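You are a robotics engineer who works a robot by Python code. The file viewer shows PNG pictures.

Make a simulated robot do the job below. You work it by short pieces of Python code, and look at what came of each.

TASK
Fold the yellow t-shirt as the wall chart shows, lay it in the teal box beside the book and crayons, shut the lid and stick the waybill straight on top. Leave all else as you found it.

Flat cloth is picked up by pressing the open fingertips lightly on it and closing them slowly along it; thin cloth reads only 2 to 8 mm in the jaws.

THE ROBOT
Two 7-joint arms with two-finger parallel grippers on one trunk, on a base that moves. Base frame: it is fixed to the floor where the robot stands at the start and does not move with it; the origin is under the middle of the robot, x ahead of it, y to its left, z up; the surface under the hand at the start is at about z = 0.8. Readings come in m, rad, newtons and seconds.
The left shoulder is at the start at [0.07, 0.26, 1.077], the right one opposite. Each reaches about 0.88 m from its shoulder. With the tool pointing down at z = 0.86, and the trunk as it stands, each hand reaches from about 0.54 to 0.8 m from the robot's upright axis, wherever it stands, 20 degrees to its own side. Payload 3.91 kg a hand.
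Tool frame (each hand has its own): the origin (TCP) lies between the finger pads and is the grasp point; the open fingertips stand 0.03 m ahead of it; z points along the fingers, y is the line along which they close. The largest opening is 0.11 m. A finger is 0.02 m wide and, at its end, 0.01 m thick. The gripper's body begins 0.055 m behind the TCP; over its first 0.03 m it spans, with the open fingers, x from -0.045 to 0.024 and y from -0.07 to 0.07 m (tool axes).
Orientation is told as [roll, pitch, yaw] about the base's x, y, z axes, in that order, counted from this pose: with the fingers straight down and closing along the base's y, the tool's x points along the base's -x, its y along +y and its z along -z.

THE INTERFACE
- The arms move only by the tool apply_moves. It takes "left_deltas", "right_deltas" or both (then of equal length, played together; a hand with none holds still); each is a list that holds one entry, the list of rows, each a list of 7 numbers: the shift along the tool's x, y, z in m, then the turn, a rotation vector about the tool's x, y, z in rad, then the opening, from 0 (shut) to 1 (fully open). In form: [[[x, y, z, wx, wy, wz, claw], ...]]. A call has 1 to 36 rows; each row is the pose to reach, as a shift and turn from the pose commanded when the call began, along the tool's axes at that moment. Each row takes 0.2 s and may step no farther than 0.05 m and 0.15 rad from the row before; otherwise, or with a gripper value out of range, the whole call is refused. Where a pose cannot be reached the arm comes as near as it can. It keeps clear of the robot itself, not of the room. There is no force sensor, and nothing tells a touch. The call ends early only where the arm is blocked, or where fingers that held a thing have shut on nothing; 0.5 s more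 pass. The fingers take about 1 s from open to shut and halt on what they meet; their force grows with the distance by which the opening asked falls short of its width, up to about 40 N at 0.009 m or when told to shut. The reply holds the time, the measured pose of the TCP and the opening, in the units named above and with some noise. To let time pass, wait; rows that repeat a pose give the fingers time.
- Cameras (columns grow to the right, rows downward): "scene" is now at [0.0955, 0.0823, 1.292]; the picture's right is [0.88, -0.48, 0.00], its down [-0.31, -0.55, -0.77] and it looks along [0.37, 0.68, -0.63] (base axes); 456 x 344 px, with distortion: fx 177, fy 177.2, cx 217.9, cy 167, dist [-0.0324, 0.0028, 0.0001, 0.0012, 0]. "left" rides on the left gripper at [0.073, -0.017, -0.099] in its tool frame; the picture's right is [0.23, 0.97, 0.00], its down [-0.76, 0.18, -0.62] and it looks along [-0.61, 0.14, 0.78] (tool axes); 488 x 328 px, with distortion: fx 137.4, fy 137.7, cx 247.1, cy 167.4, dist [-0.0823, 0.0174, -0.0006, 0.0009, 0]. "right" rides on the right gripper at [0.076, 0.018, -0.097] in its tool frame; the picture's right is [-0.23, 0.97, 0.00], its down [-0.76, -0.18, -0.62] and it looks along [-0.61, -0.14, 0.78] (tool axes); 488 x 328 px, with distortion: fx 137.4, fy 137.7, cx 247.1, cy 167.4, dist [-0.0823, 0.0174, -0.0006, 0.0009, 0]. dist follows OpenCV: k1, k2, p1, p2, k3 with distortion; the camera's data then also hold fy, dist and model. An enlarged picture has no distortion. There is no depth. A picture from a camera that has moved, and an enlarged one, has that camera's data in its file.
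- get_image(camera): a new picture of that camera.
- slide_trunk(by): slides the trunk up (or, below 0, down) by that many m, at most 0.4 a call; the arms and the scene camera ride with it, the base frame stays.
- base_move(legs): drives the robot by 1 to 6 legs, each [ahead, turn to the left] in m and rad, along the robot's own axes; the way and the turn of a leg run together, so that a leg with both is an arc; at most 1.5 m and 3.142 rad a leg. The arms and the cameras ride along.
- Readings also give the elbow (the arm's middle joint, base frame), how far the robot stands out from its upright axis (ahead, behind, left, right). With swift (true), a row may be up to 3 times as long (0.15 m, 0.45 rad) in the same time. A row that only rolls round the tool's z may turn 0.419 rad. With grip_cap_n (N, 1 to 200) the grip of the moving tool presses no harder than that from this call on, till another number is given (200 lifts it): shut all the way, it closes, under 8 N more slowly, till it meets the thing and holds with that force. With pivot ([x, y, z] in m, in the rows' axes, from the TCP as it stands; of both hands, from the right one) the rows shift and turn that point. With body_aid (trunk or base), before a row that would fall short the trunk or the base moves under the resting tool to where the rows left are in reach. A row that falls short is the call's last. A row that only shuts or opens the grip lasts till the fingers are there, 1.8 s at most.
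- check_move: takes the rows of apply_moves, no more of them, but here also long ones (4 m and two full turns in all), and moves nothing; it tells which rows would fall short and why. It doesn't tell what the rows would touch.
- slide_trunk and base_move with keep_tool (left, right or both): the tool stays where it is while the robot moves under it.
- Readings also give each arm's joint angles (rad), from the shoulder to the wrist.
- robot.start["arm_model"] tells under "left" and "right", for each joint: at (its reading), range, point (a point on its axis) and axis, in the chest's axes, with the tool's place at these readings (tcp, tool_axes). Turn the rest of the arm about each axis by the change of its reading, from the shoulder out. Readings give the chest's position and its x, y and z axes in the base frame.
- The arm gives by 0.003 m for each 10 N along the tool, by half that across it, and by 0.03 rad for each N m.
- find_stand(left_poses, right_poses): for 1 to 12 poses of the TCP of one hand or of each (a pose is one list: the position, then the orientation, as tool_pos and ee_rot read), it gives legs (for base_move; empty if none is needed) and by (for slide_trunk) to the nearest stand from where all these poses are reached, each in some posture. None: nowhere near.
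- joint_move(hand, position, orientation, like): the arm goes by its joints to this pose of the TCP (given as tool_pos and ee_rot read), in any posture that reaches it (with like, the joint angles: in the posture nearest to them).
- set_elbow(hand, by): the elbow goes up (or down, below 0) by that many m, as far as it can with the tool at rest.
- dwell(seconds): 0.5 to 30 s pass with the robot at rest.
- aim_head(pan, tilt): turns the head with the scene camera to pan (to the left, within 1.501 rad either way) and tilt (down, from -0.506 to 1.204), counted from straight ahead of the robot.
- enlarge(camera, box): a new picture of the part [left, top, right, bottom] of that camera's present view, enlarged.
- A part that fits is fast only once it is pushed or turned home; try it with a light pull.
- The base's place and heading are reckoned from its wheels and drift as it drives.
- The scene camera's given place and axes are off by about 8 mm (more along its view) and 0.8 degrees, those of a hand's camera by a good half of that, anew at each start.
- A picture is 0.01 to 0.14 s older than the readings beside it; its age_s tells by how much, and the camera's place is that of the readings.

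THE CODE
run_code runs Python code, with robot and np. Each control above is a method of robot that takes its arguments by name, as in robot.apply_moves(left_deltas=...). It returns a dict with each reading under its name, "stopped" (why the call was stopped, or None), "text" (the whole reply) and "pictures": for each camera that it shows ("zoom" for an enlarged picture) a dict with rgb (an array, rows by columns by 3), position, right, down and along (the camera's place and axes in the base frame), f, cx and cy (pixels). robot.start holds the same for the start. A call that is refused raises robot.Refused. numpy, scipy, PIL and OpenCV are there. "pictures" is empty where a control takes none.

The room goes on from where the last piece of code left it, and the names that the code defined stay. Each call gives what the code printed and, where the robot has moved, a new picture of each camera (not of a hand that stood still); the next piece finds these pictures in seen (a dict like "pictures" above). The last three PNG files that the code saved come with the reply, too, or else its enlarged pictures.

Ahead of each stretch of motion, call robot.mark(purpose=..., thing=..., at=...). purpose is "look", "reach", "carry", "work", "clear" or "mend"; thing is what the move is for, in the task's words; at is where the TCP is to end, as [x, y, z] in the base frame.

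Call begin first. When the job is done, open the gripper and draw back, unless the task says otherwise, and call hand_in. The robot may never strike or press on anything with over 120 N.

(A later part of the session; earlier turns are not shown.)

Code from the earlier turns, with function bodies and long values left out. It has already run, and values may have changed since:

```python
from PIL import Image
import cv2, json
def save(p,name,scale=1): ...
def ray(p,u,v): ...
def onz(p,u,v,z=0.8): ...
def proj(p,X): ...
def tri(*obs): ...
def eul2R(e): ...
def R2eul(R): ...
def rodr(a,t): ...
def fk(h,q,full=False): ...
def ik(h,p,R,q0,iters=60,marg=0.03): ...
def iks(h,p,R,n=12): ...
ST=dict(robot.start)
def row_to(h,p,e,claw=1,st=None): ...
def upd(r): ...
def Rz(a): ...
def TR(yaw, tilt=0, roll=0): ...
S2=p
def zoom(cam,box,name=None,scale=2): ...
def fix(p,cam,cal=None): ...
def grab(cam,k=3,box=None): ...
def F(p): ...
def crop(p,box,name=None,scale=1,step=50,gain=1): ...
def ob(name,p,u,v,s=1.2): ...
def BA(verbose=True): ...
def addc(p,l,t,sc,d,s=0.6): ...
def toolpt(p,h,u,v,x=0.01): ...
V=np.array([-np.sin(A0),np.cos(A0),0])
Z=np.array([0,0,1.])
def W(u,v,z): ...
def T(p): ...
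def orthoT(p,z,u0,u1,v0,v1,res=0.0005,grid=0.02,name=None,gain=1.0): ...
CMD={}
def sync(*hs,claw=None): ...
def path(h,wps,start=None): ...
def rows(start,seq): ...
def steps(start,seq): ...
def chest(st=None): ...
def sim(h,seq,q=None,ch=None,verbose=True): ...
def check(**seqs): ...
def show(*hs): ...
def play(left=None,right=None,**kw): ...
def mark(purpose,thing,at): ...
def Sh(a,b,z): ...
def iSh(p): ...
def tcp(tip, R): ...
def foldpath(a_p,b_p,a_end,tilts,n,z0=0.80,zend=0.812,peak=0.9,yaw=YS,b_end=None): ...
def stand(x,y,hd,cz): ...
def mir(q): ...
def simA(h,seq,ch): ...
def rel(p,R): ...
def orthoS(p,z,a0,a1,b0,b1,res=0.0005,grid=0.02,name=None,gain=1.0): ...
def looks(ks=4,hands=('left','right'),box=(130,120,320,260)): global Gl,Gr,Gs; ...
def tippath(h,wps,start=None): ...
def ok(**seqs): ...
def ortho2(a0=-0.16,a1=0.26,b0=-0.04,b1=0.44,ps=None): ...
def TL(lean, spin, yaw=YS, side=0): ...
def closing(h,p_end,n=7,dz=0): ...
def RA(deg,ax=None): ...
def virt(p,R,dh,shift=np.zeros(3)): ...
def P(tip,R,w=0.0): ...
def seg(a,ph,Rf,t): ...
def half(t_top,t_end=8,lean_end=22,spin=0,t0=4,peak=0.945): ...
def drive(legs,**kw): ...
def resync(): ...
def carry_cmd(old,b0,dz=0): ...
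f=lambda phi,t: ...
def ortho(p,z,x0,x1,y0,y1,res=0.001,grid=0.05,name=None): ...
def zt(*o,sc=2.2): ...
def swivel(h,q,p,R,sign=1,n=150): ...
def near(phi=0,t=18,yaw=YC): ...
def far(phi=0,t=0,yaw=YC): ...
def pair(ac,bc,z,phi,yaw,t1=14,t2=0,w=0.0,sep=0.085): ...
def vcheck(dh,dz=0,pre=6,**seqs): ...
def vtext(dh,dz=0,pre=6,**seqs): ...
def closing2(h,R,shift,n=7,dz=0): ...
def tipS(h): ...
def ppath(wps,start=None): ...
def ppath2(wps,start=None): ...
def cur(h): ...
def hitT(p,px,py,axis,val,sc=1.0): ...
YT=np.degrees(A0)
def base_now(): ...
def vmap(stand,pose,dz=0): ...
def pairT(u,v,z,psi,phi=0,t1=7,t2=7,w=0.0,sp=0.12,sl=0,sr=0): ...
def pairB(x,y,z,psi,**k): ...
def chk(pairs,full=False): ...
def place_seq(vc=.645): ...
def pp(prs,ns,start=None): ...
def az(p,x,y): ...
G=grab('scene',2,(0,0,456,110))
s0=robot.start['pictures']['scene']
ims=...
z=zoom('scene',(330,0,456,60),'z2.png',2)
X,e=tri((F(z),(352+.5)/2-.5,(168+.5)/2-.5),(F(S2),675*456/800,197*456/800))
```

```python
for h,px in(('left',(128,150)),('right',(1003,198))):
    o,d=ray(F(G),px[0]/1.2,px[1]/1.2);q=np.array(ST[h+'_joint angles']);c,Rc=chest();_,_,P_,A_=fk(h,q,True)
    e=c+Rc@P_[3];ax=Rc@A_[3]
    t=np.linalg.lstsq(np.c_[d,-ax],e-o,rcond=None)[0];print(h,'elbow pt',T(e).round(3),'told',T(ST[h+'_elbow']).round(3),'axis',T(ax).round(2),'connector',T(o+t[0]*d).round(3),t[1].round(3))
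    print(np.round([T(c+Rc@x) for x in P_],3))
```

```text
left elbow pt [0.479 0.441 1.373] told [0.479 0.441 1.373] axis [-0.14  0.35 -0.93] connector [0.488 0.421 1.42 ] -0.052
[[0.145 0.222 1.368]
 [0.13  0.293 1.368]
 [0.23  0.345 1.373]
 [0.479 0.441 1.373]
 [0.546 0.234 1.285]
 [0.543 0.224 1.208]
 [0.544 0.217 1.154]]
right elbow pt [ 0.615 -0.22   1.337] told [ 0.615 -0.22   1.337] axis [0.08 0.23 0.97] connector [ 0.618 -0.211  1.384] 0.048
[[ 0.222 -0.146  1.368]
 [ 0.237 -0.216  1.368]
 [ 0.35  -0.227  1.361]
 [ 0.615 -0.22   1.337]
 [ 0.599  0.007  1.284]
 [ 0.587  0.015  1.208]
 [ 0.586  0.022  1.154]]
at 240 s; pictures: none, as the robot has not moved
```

```python
def vchest(stand,dz=0):
    c,Rc=chest();Rr=Rz(np.radians(stand[2]+YT)-ST['robot x, y, heading'][2]);b=np.r_[ST['robot x, y, heading'][:2],0]
    return W(stand[0],stand[1],dz)+Rr@(c-b),Rr@Rc
def follow(h,seq,q,ch):
    c,Rc=ch;out=[]
    for p,R,_ in seq:
        q,k=ik(h,Rc.T@(p-c),Rc.T@R,q);P_=fk(h,q,True)[2];out.append((k,q.copy(),T(c+Rc@P_[3]),T(c+Rc@P_[4])))
    return out
def rng_elbow(h,pose,q,ch):
    c,Rc=ch;p,R=Rc.T@(pose[0]-c),Rc.T@pose[1]
    a=swivel(h,q,p,R,1)[-1];b=swivel(h,q,p,R,-1)[-1]
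    return T(c+Rc@a[1]).round(2),T(c+Rc@b[1]).round(2)
pk=T(Sh(-.044,.165,.81));print(pk)
S=(.14,.48)
def unv(stand,pose):
    b=ST['robot x, y, heading'];Rr=Rz(np.radians(stand[2]+YT)-b[2]);return (W(stand[0],stand[1],0)+Rr@(pose[0]-np.r_[b[:2],0]),Rr@pose[1],pose[2])
for dz in (0,-.06):
    st=(S[0],S[1],-43);ch=vchest(st,dz)
    start=[unv(st,CMD[h]) for h in('left','right')];start=[(p+[0,0,dz],R,c) for p,R,c in start]
    prs=[pairT(pk[0],pk[1],.88,-165,-10),pairT(pk[0],pk[1],.805,-180,-10),pairT(pk[0]-.01,pk[1]-.02,.95,-180,-10),pairT(pk[0]-.04,pk[1]+.03,1.02,-165,-20),pairT(pk[0]-.04,pk[1]+.05,1.085,-145,-28)]
    L,R_=pp(prs,[8,5,5,5,5],start)
    for h,s in(('left',L),('right',R_)):
        o=follow(h,s,np.array(ST[h+'_joint angles']),ch)
        for i in (7,12,17,22,27): print(dz,h,i,o[i][0],o[i][1].round(2),o[i][2].round(2),o[i][3].round(2),rng_elbow(h,s[i],o[i][1],ch) if i>=22 else '')
```

```text
[0.5619 0.132  0.81  ]
0 left 7 True [ 1.45  0.17 -2.16  1.29 -0.74  0.04  0.6 ] [0.67 0.4  1.3 ] [0.64 0.21 1.17] 
0 left 12 True [ 1.29  0.02 -2.3   0.9  -0.61  0.26  0.27] [0.62 0.37 1.25] [0.64 0.19 1.09] 
0 left 17 True [ 1.59  0.1  -2.18  1.25 -0.78  0.24  0.42] [0.65 0.37 1.36] [0.63 0.17 1.24] 
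0 left 22 True [ 1.7   0.37 -2.05  1.89 -0.81 -0.22  0.87] [0.71 0.46 1.4 ] [0.6  0.27 1.3 ] (array([0.66, 0.41, 1.48]), array([0.7 , 0.48, 1.25]))
0 left 27 True [ 1.85  0.36 -2.04  2.24 -1.   -0.5   1.54] [0.7  0.46 1.46] [0.54 0.32 1.35] (array([0.63, 0.41, 1.55]), array([0.72, 0.48, 1.36]))
0 right 7 True [ 1.29  0.02 -1.87  1.41 -1.16 -0.43  1.91] [0.29 0.01 1.26] [0.47 0.13 1.17] 
0 right 12 True [ 1.13 -0.07 -1.91  1.15 -1.09 -0.49  2.03] [0.3  0.05 1.2 ] [0.48 0.15 1.09] 
0 right 17 True [ 1.37  0.04 -1.73  1.54 -1.43 -0.41  2.32] [0.29 0.   1.29] [0.48 0.14 1.24] 
0 right 22 True [ 1.64 -0.08 -1.92  1.91 -1.44 -0.35  2.55] [0.33 0.03 1.38] [0.43 0.23 1.3 ] (array([0.34, 0.06, 1.44]), array([0.33, 0.03, 1.38]))
0 right 27 True [ 1.8  -0.07 -1.9   2.1  -1.43 -0.4   2.36] [0.32 0.03 1.44] [0.39 0.24 1.35] (array([0.32, 0.07, 1.51]), array([0.32, 0.03, 1.44]))
-0.06 left 7 True [ 1.56  0.22 -2.11  1.42 -0.82  0.05  0.67] [0.68 0.41 1.29] [0.64 0.21 1.17] 
-0.06 left 12 True [ 1.42  0.1  -2.22  1.12 -0.69  0.2   0.32] [0.65 0.38 1.23] [0.64 0.19 1.1 ] 
-0.06 left 17 True [ 1.69  0.13 -2.11  1.34 -0.86  0.27  0.46] [0.66 0.38 1.34] [0.63 0.17 1.24] 
-0.06 left 22 True [ 1.81  0.39 -1.98  1.95 -0.9  -0.13  0.94] [0.71 0.47 1.38] [0.6  0.28 1.3 ] (array([0.64, 0.42, 1.48]), array([0.72, 0.48, 1.26]))
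-0.06 left 27 True [ 1.98  0.39 -1.95  2.27 -1.06 -0.35  1.6 ] [0.69 0.48 1.44] [0.53 0.33 1.35] (array([0.6 , 0.44, 1.55]), array([0.72, 0.48, 1.36]))
-0.06 right 7 True [ 1.41  0.04 -1.83  1.54 -1.27 -0.37  2.04] [ 0.3  -0.    1.24] [0.47 0.14 1.17] 
-0.06 right 12 True [ 1.26 -0.05 -1.88  1.33 -1.21 -0.45  2.2 ] [0.31 0.04 1.18] [0.49 0.16 1.1 ] 
-0.06 right 17 True [ 1.53  0.04 -1.76  1.65 -1.43 -0.26  2.43] [ 0.3  -0.    1.29] [0.47 0.15 1.24] 
-0.06 right 22 True [ 1.79 -0.07 -1.86  1.98 -1.44 -0.21  2.59] [0.32 0.03 1.38] [0.42 0.23 1.3 ] (array([0.32, 0.07, 1.45]), array([0.32, 0.03, 1.38]))
-0.06 right 27 True [ 1.94 -0.04 -1.81  2.14 -1.43 -0.25  2.36] [0.3  0.03 1.44] [0.38 0.24 1.35] (array([0.29, 0.1 , 1.52]), array([0.3 , 0.03, 1.43]))
at 240 s; pictures: none, as the robot has not moved
```

```python
b=base_now();tg=np.array([.135,.48]);d=tg-b[:2];th=np.degrees(np.arctan2(-d[1],-d[0]));print(b,th,np.linalg.norm(d))
mark('reach','yellow t-shirt',W(.53,.17,.97))
old={h:CMD[h] for h in CMD};b0=np.array(ST['robot x, y, heading']);z0=ST['chest position'][2]
upd(robot.slide_trunk(by=-0.05))
r=drive([(0,th-b[2]),(-np.linalg.norm(d),0),(0,-43-th)]);print(r['stopped'])
sync();H0=np.degrees(ST['robot x, y, heading'][2]);show();print(base_now(),T(ST['left_elbow']),T(ST['right_elbow']))
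Gs=grab('scene',3,(60,60,330,260));save(Gs,'z1.png',1.2)
Image.fromarray(orthoT(Gs,0.80,.28,.96,-.30,.84,res=0.0008,grid=0.04)).save('z2.png')
```

```text
[ 0.1154  0.0233 12.0532] -92.46201698321326 0.457100335087201
None
left uvz [0.5466 0.2121 0.9696] err [0. 0. 0.] rot [   0.    -7.2 -114.3] open 0.0447 q [1.623, 0.267, -1.974, 1.873, -1.059, -0.065, 1.574]
right uvz [0.4333 0.0896 0.9696] err [0. 0. 0.] rot [ 0.1 -6.9 65.7] open 0.0447 q [1.508, 0.297, -1.791, 1.848, -1.236, -0.117, 1.532]
t 251.4 chest [-0.0036, 0.4883, 1.317] base [-0.0041, 0.4861, -0.426]
[  0.1512   0.462  -43.008 ] [0.7023 0.4062 1.324 ] [ 0.2414 -0.0854  1.287 ]
at 251 s; pictures: scene, right, left, z1.png, z2.png
```

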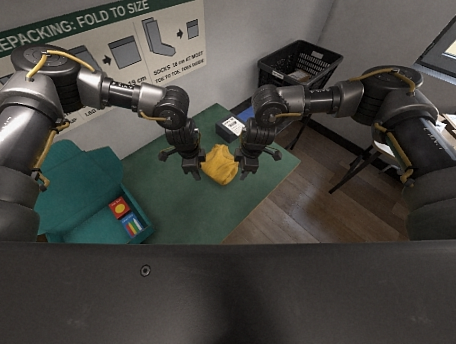

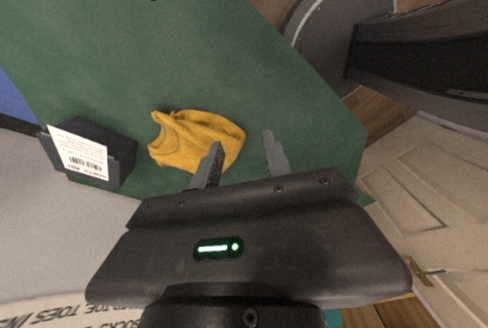

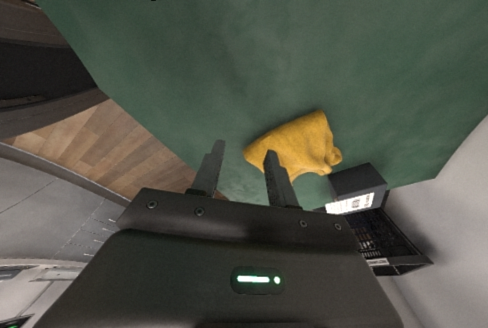

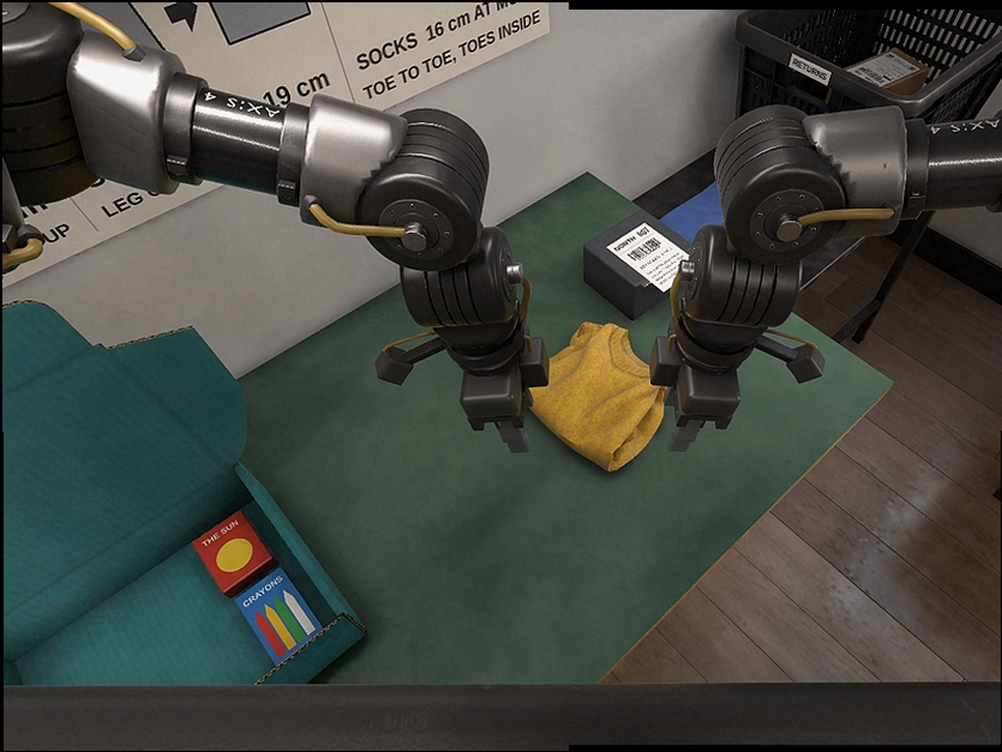

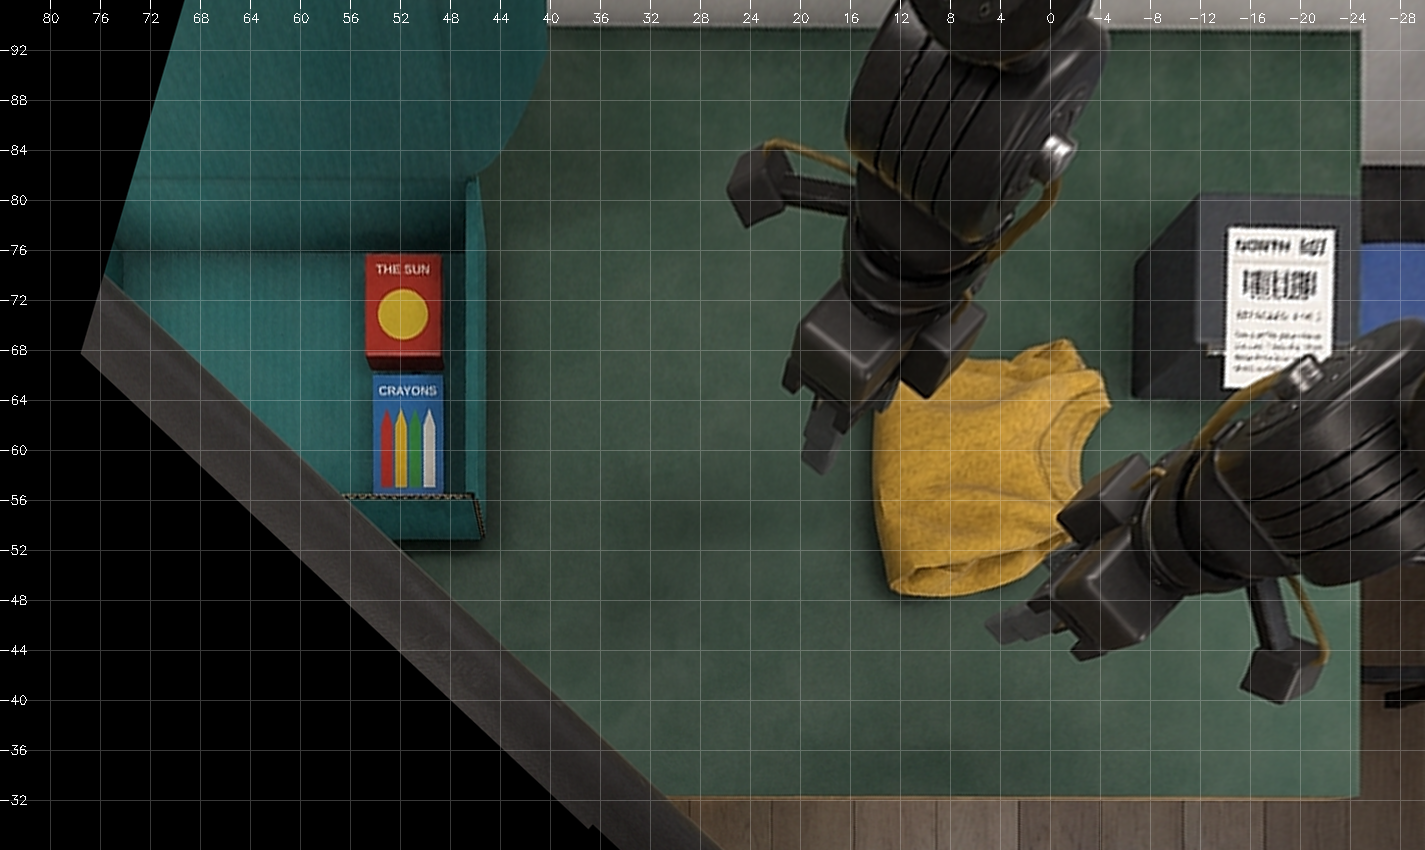

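```python
Gl=grab('left',3,(200,80,380,200));Gr=grab('right',3,(120,80,280,200));Gs=grab('scene',5,(185,135,255,195))
Image.fromarray(np.hstack([orthoT(p,0.812,.44,.70,-.08,.20,res=0.0006) for p in(Gs,Gl,Gr)])).save('z3.png')
save(Gl,'z1.png',1.6);save(Gr,'z2.png',1.8)
```

```text
at 251 s; pictures: z3.png, z1.png, z2.png
```

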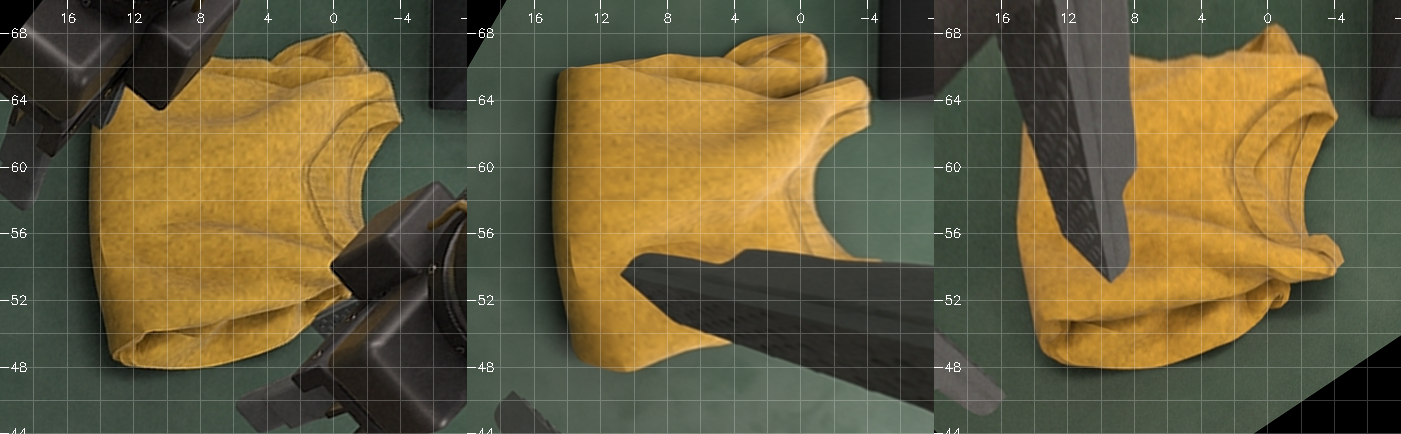

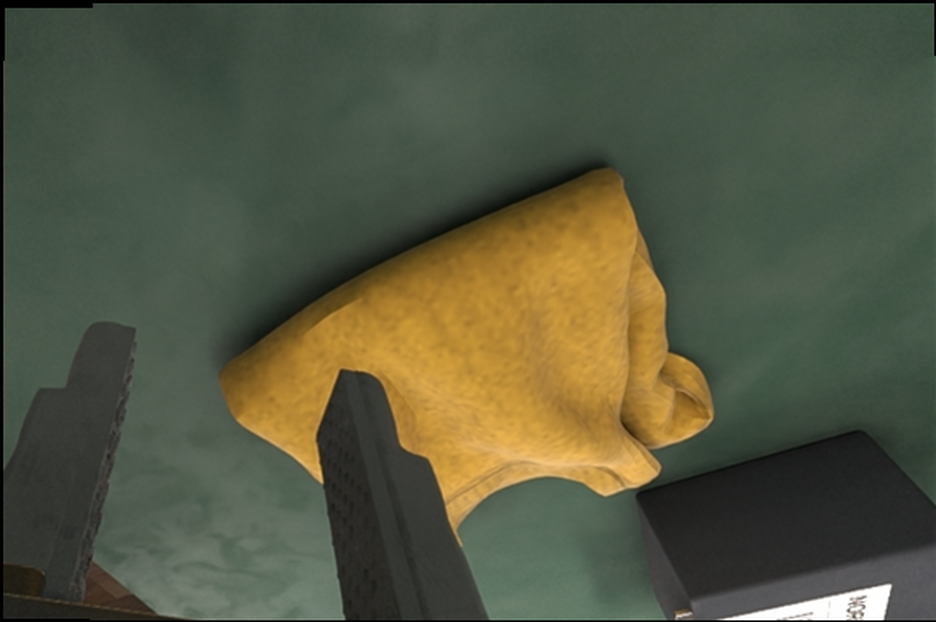

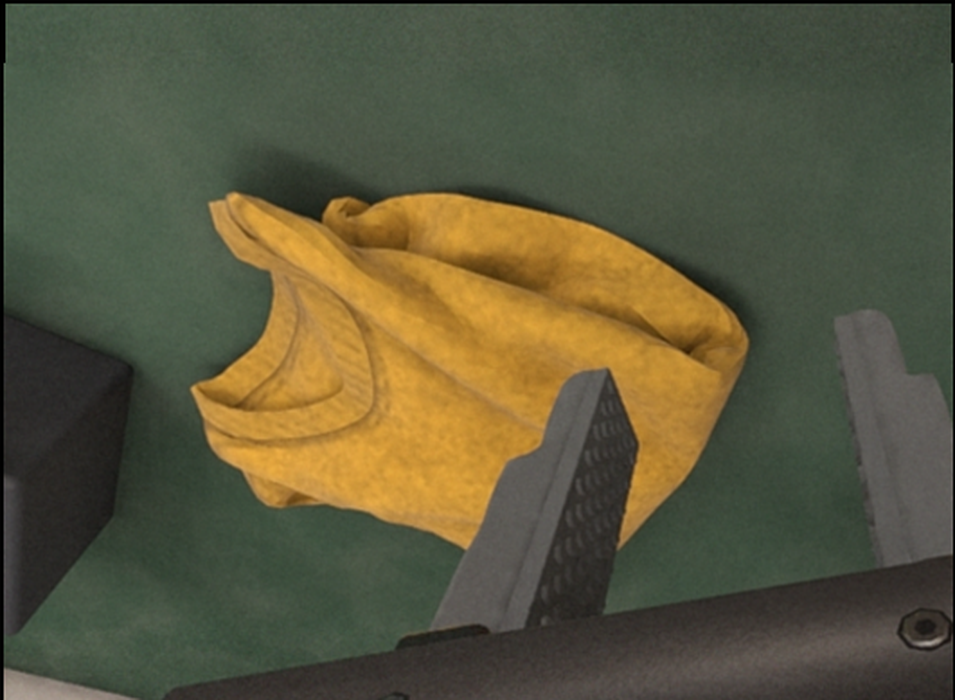

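```python
SP=.112;b=base_now()
prs=[pairT(.53,.15,.935,b[2]-112,-3,w=.042,sp=.14),pairT(.572,.140,.865,-174,-7,w=.036,sp=.115),pairT(.576,.137,.828,-178,-8,w=.036,sp=SP),pairT(.576,.137,.8068,-178,-8,w=.036,sp=SP)]
L,R_=pp(prs,[4,4,3,3])
print(steps(CMD['left'],L),steps(CMD['right'],R_))
lift=pp([pairT(.576,.124,.808,-178,-8,sp=SP),pairT(.574,.10,.90,-178,-10,sp=SP),pairT(.565,.11,.97,-172,-15,sp=SP)],[2,4,4],(L[-1],R_[-1]))
print(ok(left=L+lift[0],right=R_+lift[1]))
if ok(left=L,right=R_):
    mark('reach','yellow t-shirt',L[-1][0])
    play(left=L,right=R_)
    print(T(ST['left_elbow']),T(ST['right_elbow']))
    zl=zoom('left',(185,90,325,210));zr=zoom('right',(165,90,305,210))
    Image.fromarray(np.hstack([cv2.resize(z['rgb'],None,fx=1.5,fy=1.5) for z in(zl,zr)])).save('z3.png')
    Gs=grab('scene',5,(175,125,265,205));save(Gs,'z1.png',1.5)
```

```text
(np.float64(0.025750051514207967), 0.10231702269887663) (np.float64(0.026589990611804316), 0.10266067104131532)
True
left uvz [0.6353 0.1429 0.8375] err [-0.2 -0.3  1.2] rot [   8.    -6.6 -160.5] open 0.0356 q [1.421, 0.127, -2.215, 1.182, -0.728, 0.155, 0.36]
right uvz [0.5163 0.1383 0.8373] err [ 0.1 -0.7  1. ] rot [-8.  -6.9 21.6] open 0.0359 q [1.285, -0.086, -1.96, 1.326, -1.134, -0.375, 2.201]
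t 254.6 chest [-0.0043, 0.4879, 1.3163] base [-0.0041, 0.4861, -0.426]
[0.6683 0.3712 1.241 ] [0.328  0.0278 1.199 ]
at 255 s; pictures: scene, right, left, z3.png, z1.png
```

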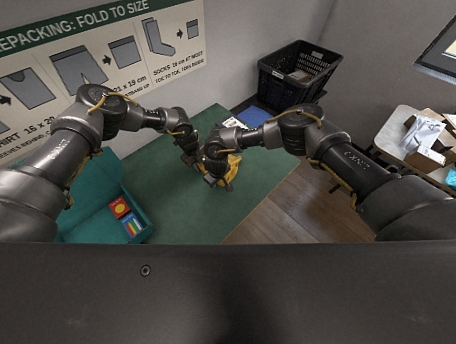

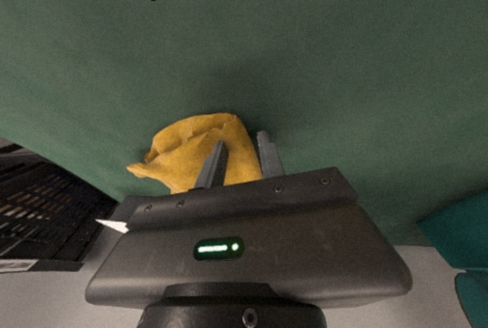

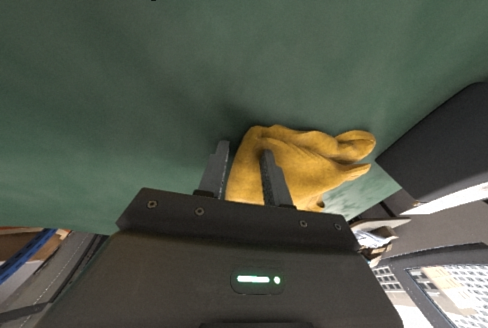

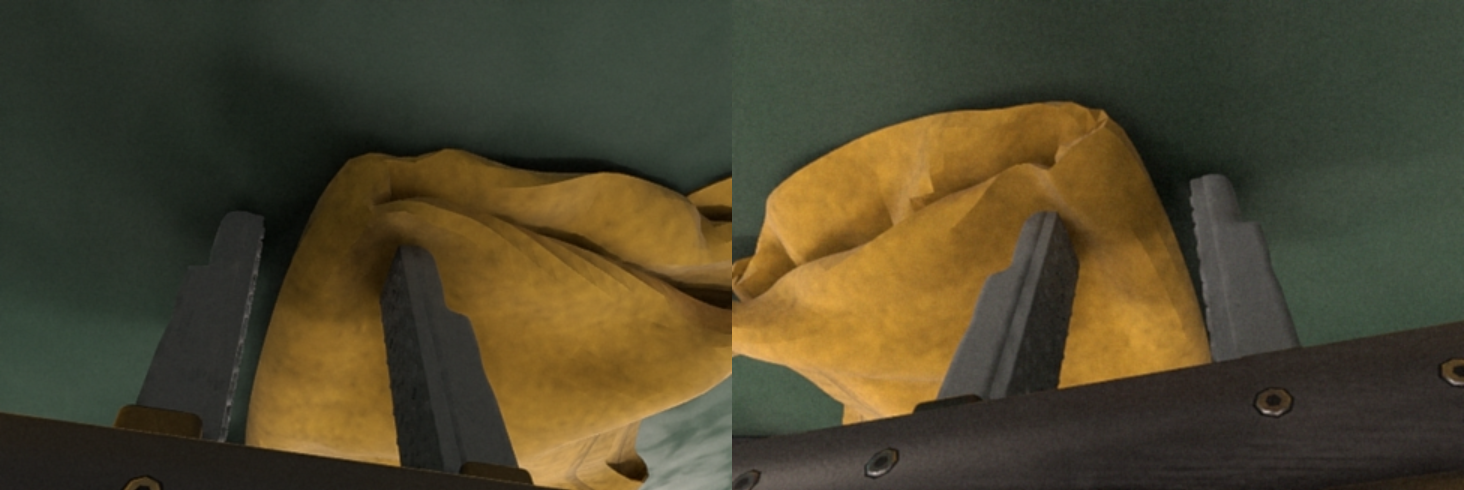

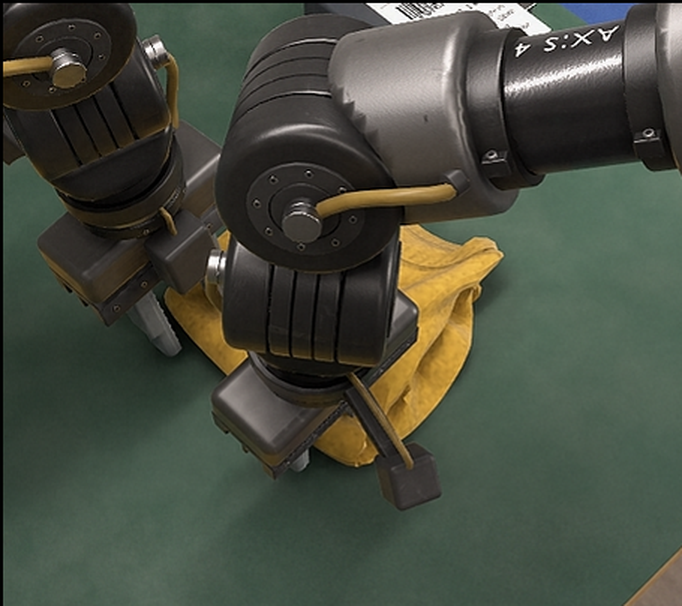

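```python
sh=Rz(np.radians(2))@(-V)*0.012
Lc=closing('left',CMD['left'][0]+sh,n=5);Rc_=closing('right',CMD['right'][0]+sh,n=5)
mark('reach','yellow t-shirt',Lc[-1][0])
if play(left=Lc,right=Rc_):
    zl=zoom('left',(185,90,325,210));zr=zoom('right',(165,90,305,210))
    Image.fromarray(np.hstack([cv2.resize(z['rgb'],None,fx=1.5,fy=1.5) for z in(zl,zr)])).save('z3.png')
```

```text
left uvz [0.6352 0.1329 0.8389] err [-0.7  1.7  2.6] rot [   8.2   -7.  -160.6] open 0.0079 q [1.414, 0.101, -2.211, 1.127, -0.731, 0.188, 0.347]
right uvz [0.516  0.1291 0.8386] err [-0.6  2.1  2.3] rot [-8.3 -7.  21.9] open 0.007 q [1.29, -0.068, -1.962, 1.326, -1.127, -0.374, 2.18]
t 256.9 chest [-0.0053, 0.4889, 1.3163] base [-0.0041, 0.4861, -0.426]
at 257 s; pictures: scene, right, left, z3.png
```

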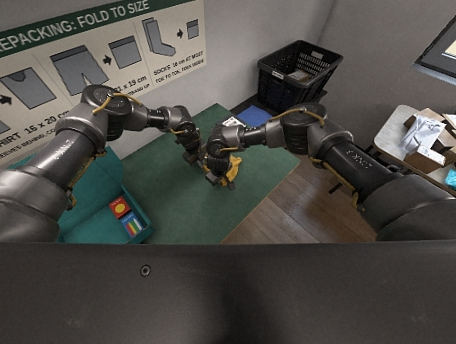

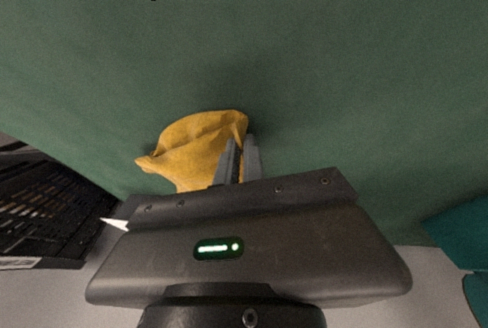

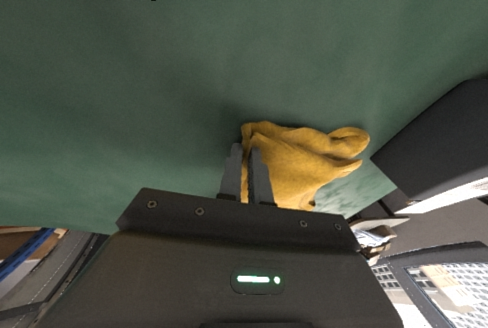

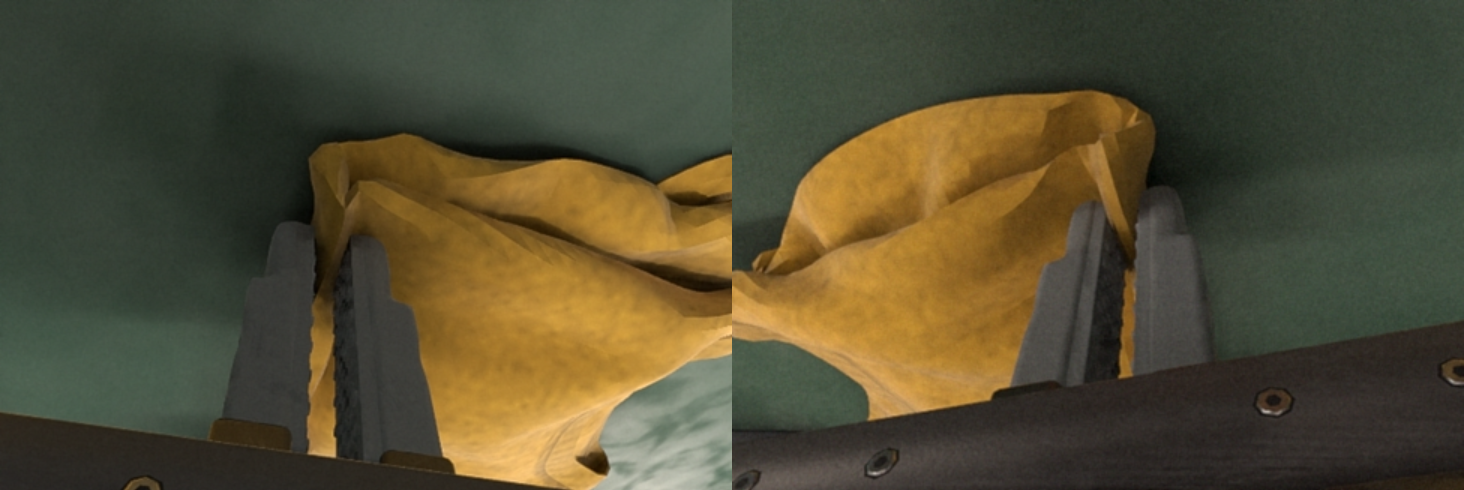

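```python
prs=[pairT(.576,.112,.86,-178,-9,sp=SP),pairT(.570,.095,.93,-177,-13,sp=SP-.003),pairT(.555,.105,.985,-166,-20,sp=SP-.005)]
L,R_=pp(prs,[4,3,4])
for h,s in(('left',L),('right',R_)):
    o=follow(h,s,np.array(ST[h+'_joint angles']),chest());print(h,all(x[0] for x in o),o[-1][1].round(2),o[-1][2].round(3))
if ok(left=L,right=R_):
    mark('carry','yellow t-shirt',L[-1][0])
    play(left=L,right=R_)
    print(T(ST['left_elbow']),T(ST['right_elbow']))
    zl=zoom('left',(150,40,350,220));zr=zoom('right',(140,40,340,220))
    Image.fromarray(np.hstack([cv2.resize(z['rgb'],None,fx=1.5,fy=1.5) for z in(zl,zr)])).save('z3.png')
    Gs=grab('scene',5,(175,115,275,205));save(Gs,'z1.png',1.5)
```

```text
left True [ 1.7   0.3  -2.    1.71 -0.84 -0.1   0.79] [0.707 0.421 1.352]
right True [ 1.64 -0.01 -1.86  1.78 -1.44 -0.32  2.37] [ 0.325 -0.005  1.335]
left uvz [0.6071 0.1291 1.0125] err [-0.9  0.4 -0.5] rot [  20.    -6.6 -149.9] open 0.0066 q [1.707, 0.3, -2.016, 1.717, -0.827, -0.098, 0.798]
right uvz [0.497  0.101  1.0137] err [-0.1 -0.1  0.7] rot [-20.1  -6.5  35. ] open 0.0064 q [1.777, -0.068, -2.053, 1.819, -1.23, -0.236, 2.429]
t 260.5 chest [-0.0037, 0.4878, 1.3179] base [-0.0041, 0.4861, -0.426]
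[0.7077 0.4192 1.355 ] [0.3333 0.0123 1.381 ]
at 261 s; pictures: scene, right, left, z3.png, z1.png
```

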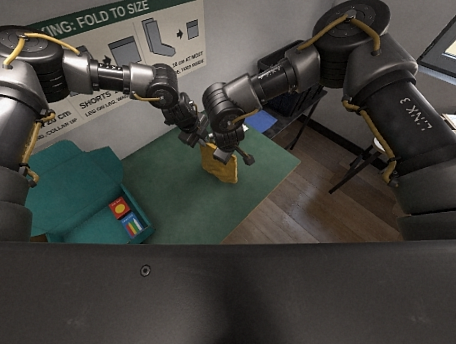

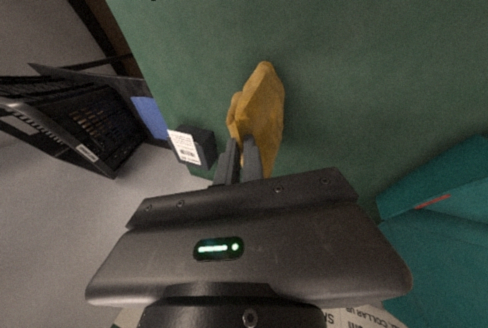

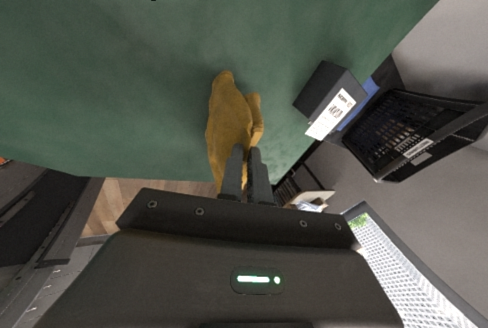

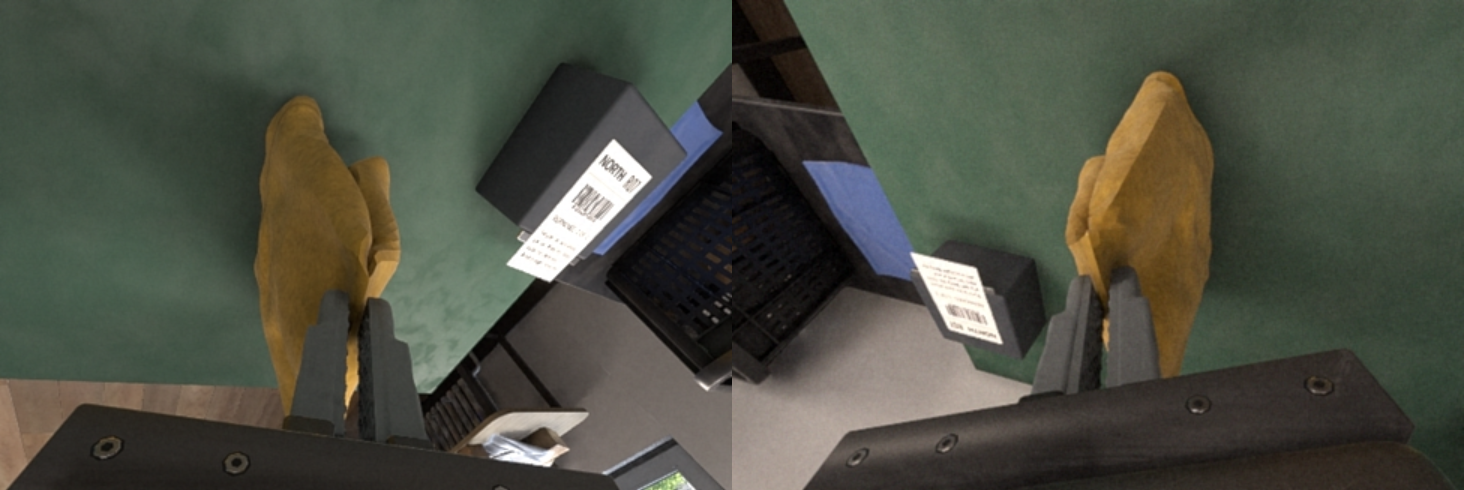

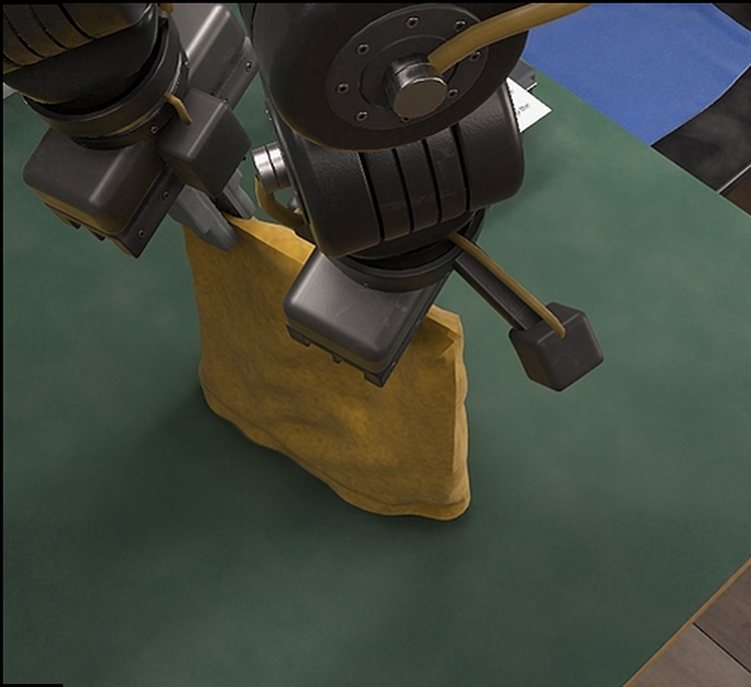

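```python
for z,c in((zl,'left'),(zr,'right')): z['cam']=c;z['st']=dict(ST)
def tT(*o):
    X,e=tri(*[(F(p),(u+.5)/sc-.5,(v+.5)/sc-.5) for p,u,v,sc in o]);return T(X).round(4),np.round(e,4)
print('near hem',tT((Gs,462,515,1.5),(zr,428,73,1.5)))
print('far hem',tT((Gs,200,385,1.5),(zl,303,97,1.5)))
print('near top corner',tT((Gs,458,316,1.5),(zr,1072-732,243,1.5)))
# side views in the hanging plane
def side(p,off,name=None):
    c=(CMD['left'][0]+0.03*CMD['left'][1][:,2]+CMD['right'][0]+0.03*CMD['right'][1][:,2])/2
    d=CMD['right'][0]+0.03*CMD['right'][1][:,2]-CMD['left'][0]-0.03*CMD['left'][1][:,2];d[2]=0;d/=np.linalg.norm(d);n=np.cross(Z,d)
    q=dict(F(p));M=np.array([Z,-d,-n]);q['position']=M@(q['position']-c)
    for k in('right','down','along'): q[k]=M@q[k]
    return ortho(q,-off,-.24,.04,-.13,.13,0.0005,0.02,name)
Image.fromarray(np.hstack([side(Gs,0.0),side(Gs,-0.012)])).save('z1.png')
```

```text
near hem (array([0.4655, 0.0621, 0.7796]), array([0., 0.]))
far hem (array([0.6462, 0.1173, 0.7884]), array([0.0037, 0.0037]))
near top corner (array([0.477 , 0.0787, 0.9904]), array([0.0006, 0.0006]))
at 261 s; pictures: z1.png
```

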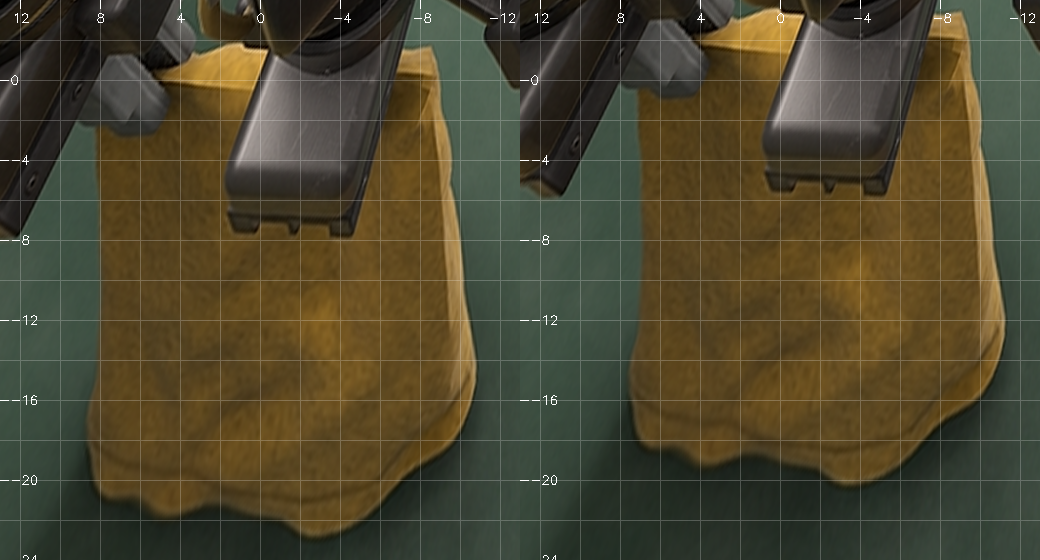

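```python
b=base_now()
for phi in (-30,-40,-50):
  for x in (.52,.58):
    prs=[pairB(.54,.01,1.01,-108,phi=(phi-20)/2,sp=SP-.005),pairB(x,0,1.085,-90,phi=phi,sp=SP-.005)]
    L,R_=pp(prs,[5,6]);print(phi,x,chk(list(zip(L,R_))))
    for h,s in(('left',L),('right',R_)):
        o=follow(h,s,np.array(ST[h+'_joint angles']),chest())
        print('   ',h,all(x_[0] for x_ in o),o[-1][1].round(2),'elbow z',[round(x_[2][2],2) for x_ in o[::2]],rng_elbow(h,s[-1],o[-1][1],chest()))
```

```text
-30 0.52 ok
    left True [ 1.93  0.16 -1.92  2.11 -1.2  -0.37  1.89] elbow z [np.float64(1.36), np.float64(1.36), np.float64(1.37), np.float64(1.38), np.float64(1.41), np.float64(1.44)] (array([0.54, 0.35, 1.56]), array([0.68, 0.39, 1.39]))
    right True [ 1.99  0.15 -2.01  2.13 -1.11 -0.36  1.91] elbow z [np.float64(1.38), np.float64(1.39), np.float64(1.4), np.float64(1.42), np.float64(1.44), np.float64(1.46)] (array([0.29, 0.08, 1.56]), array([ 0.26, -0.06,  1.39]))
-30 0.58 ok
    left True [ 1.89  0.2  -1.93  1.89 -1.13 -0.32  1.64] elbow z [np.float64(1.36), np.float64(1.36), np.float64(1.37), np.float64(1.38), np.float64(1.4), np.float64(1.43)] (array([0.57, 0.36, 1.53]), array([0.69, 0.4 , 1.35]))
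    right True [ 1.96  0.18 -2.03  1.91 -1.03 -0.3   1.67] elbow z [np.float64(1.38), np.float64(1.39), np.float64(1.4), np.float64(1.42), np.float64(1.43), np.float64(1.45)] (array([0.28, 0.05, 1.53]), array([ 0.25, -0.08,  1.35]))
-40 0.52 ok
    left True [ 1.94  0.07 -2.    2.21 -1.29 -0.6   2.1 ] elbow z [np.float64(1.35), np.float64(1.36), np.float64(1.36), np.float64(1.38), np.float64(1.41), np.float64(1.44)] (array([0.54, 0.34, 1.53]), array([0.66, 0.36, 1.41]))
    right True [ 1.99  0.05 -2.07  2.22 -1.2  -0.59  2.11] elbow z [np.float64(1.38), np.float64(1.39), np.float64(1.4), np.float64(1.42), np.float64(1.44), np.float64(1.46)] (array([0.3 , 0.08, 1.53]), array([ 0.29, -0.04,  1.41]))
-40 0.58 ok
    left True [ 1.88  0.16 -1.97  1.99 -1.16 -0.56  1.76] elbow z [np.float64(1.35), np.float64(1.36), np.float64(1.36), np.float64(1.38), np.float64(1.4), np.float64(1.42)] (array([0.56, 0.34, 1.53]), array([0.69, 0.39, 1.36]))
    right True [ 1.95  0.14 -2.08  2.01 -1.06 -0.54  1.79] elbow z [np.float64(1.38), np.float64(1.39), np.float64(1.4), np.float64(1.42), np.float64(1.43), np.float64(1.45)] (array([0.3 , 0.06, 1.53]), array([ 0.26, -0.07,  1.36]))
-50 0.52 Lx
    left True [ 1.95 -0.09 -2.13  2.27 -1.44 -0.79  2.43] elbow z [np.float64(1.35), np.float64(1.35), np.float64(1.35), np.float64(1.37), np.float64(1.4), np.float64(1.44)] (array([0.57, 0.31, 1.47]), array([0.6 , 0.32, 1.44]))
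    right True [ 1.99 -0.12 -2.19  2.28 -1.37 -0.79  2.44] elbow z [np.float64(1.38), np.float64(1.39), np.float64(1.4), np.float64(1.41), np.float64(1.43), np.float64(1.45)] (array([0.33, 0.06, 1.47]), array([0.33, 0.03, 1.44]))
-50 0.58 ok
    left True [ 1.86  0.09 -2.03  2.06 -1.27 -0.8   1.94] elbow z [np.float64(1.35), np.float64(1.35), np.float64(1.35), np.float64(1.37), np.float64(1.39), np.float64(1.41)] (array([0.56, 0.33, 1.5 ]), array([0.67, 0.37, 1.37]))
    right True [ 1.95  0.05 -2.16  2.08 -1.14 -0.78  1.98] elbow z [np.float64(1.38), np.float64(1.39), np.float64(1.4), np.float64(1.41), np.float64(1.43), np.float64(1.44)] (array([0.32, 0.07, 1.5 ]), array([ 0.28, -0.05,  1.37]))
at 263 s; pictures: scene
```

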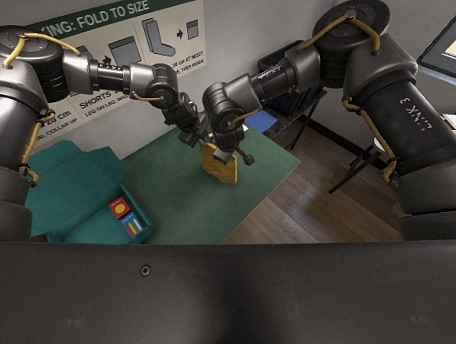

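```python
b=base_now();SP2=SP-.005
prs=[pairB(.53,.005,1.0,-105,phi=-22,t1=10,t2=10,sp=SP2),pairB(.50,0,1.005,-90,phi=-22,t1=12,t2=12,sp=SP2)]
L,R_=pp(prs,[4,4]);print(chk(list(zip(L,R_))))
qs={}
for h,s in(('left',L),('right',R_)):
    o=follow(h,s,np.array(ST[h+'_joint angles']),chest());qs[h]=o[-1][1]
    print('   ',h,all(x_[0] for x_ in o),o[-1][1].round(2),'elbow',[x_[2].round(2).tolist() for x_ in o[1::2]])
dist=.24
S3=(b[0]-dist*np.cos(np.radians(b[2])),b[1]-dist*np.sin(np.radians(b[2])),0);print(S3)
seq=[pairT(.49,.635,1.075,-90,-28,10,10,sp=SP2),pairT(.60,.64,1.09,-90,-33,10,10,sp=SP2),pairT(.725,.64,1.01,-90,-38,8,8,sp=SP2),pairT(.65,.64,.92,-90,-32,8,8,sp=SP2),pairT(.56,.64,.84,-90,-20,7,7,sp=SP2)]
vs=[tuple(vmap(S3,p) for p in pr) for pr in seq]
print([chk([(L[-1],R_[-1])]+vs[:k]) for k in range(1,6)])
st=[unv(S3,L[-1]),unv(S3,R_[-1])]
L2,R2=pp(seq,[4]*5,st)
for h,s in(('left',L2),('right',R2)):
    o=follow(h,s,qs[h],vchest(S3));print(h,all(x_[0] for x_ in o),[x_[2].round(2).tolist() for x_ in o[3::4]])
```

```text
ok
    left True [ 1.74  0.24 -1.96  2.06 -1.05 -0.43  1.71] elbow [[0.71, 0.42, 1.36], [0.71, 0.42, 1.36], [0.7, 0.41, 1.36], [0.69, 0.4, 1.37]]
    right True [ 1.81  0.22 -2.06  2.08 -0.95 -0.42  1.73] elbow [[0.31, -0.01, 1.39], [0.29, -0.03, 1.39], [0.28, -0.05, 1.39], [0.26, -0.07, 1.39]]
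(np.float64(-0.02434175700284047), np.float64(0.6257220763394394), 0)
['ok', 'ok', 'ok', 'ok', 'ok']
left True [[0.4, 0.95, 1.43], [0.4, 0.96, 1.41], [0.42, 0.92, 1.33], [0.42, 0.93, 1.29], [0.41, 0.93, 1.24]]
right True [[0.4, 0.33, 1.45], [0.4, 0.32, 1.43], [0.42, 0.37, 1.35], [0.43, 0.36, 1.3], [0.42, 0.36, 1.26]]
at 263 s; pictures: scene
```

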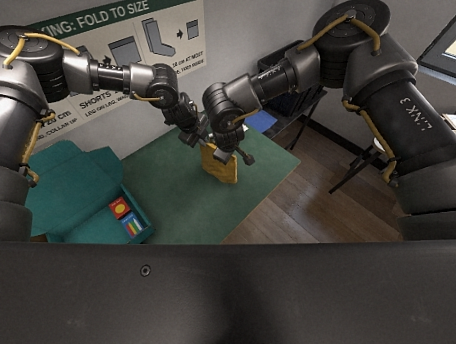

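```python
s0['st']=dict(robot.start) if 'st' not in s0 else s0['st']
def hitraw(p,px,py,axis,val,sc=1.0):
    o,d=ray(p,(px+.5)/sc-.5,(py+.5)/sc-.5);o=T(o);d=T(d);return np.round(o+(val-o[axis])/d[axis]*d,3)
print('door foot',hitraw(s0,165,535,2,0,2.4),hitraw(s0,255,485,2,0,2.4),'rack',hitraw(s0,100,665,2,0.1,2.4),hitraw(s0,75,570,2,0.1,2.4),hitraw(s0,85,680,2,0.6,2.4))
```

```text
door foot [-0.128  1.55   0.   ] [0.188 1.545 0.   ] rack [-0.344  1.116  0.1  ] [-0.344  1.5    0.1  ] [-0.171  0.66   0.6  ]
at 263 s; pictures: none, as the robot has not moved
```

```python
mark('carry','yellow t-shirt',W(.476,.68,1.033))
if play(left=L,right=R_):
    print(T(ST['left_elbow']),T(ST['right_elbow']))
    r=drive([(-.24,0),(0,-base_now()[2])]);print(r['stopped'])
    sync();H0=np.degrees(ST['robot x, y, heading'][2]);show();print(base_now(),T(ST['left_elbow']),T(ST['right_elbow']))
    Gs=grab('scene',4,(130,60,330,230));save(Gs,'z1.png',1.1)
    Gl=grab('left',2);Gr=grab('right',2)
    Image.fromarray(np.vstack([Gl['rgb'][:520,:1050],Gr['rgb'][:520,:1050]])).save('z2.png')
```

```text
left uvz [0.5482 0.1723 1.0318] err [-1.3  0.1 -0.4] rot [  22.6  -10.8 -118.9] open 0.0066 q [1.744, 0.234, -1.963, 2.068, -1.056, -0.435, 1.726]
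right uvz [0.4676 0.0842 1.0319] err [-0.4 -0.6 -0.3] rot [-22.4 -11.3  70. ] open 0.0064 q [1.806, 0.23, -2.059, 2.08, -0.949, -0.417, 1.73]
t 266.1 chest [-0.0038, 0.4876, 1.3168] base [-0.0041, 0.4861, -0.426]
[0.6931 0.3977 1.369 ] [ 0.2556 -0.0681  1.39  ]
None
left uvz [0.4681 0.6921 1.0319] err [0. 0. 0.] rot [ 22.6 -11.2 -74.7] open 0.0064 q [1.74, 0.241, -1.96, 2.066, -1.051, -0.433, 1.717]
right uvz [0.4704 0.5729 1.0326] err [0. 0. 0.] rot [-22.3 -11.2 114.6] open 0.0062 q [1.806, 0.234, -2.058, 2.084, -0.948, -0.415, 1.721]
t 270.2 chest [-0.2181, 0.5859, 1.3168] base [-0.2173, 0.5845, 0.35]
[-0.0195  0.6233  1.4535] [0.4139 0.957  1.368 ] [0.4253 0.3137 1.39  ]
at 271 s; pictures: scene, right, left, z1.png, z2.png
```

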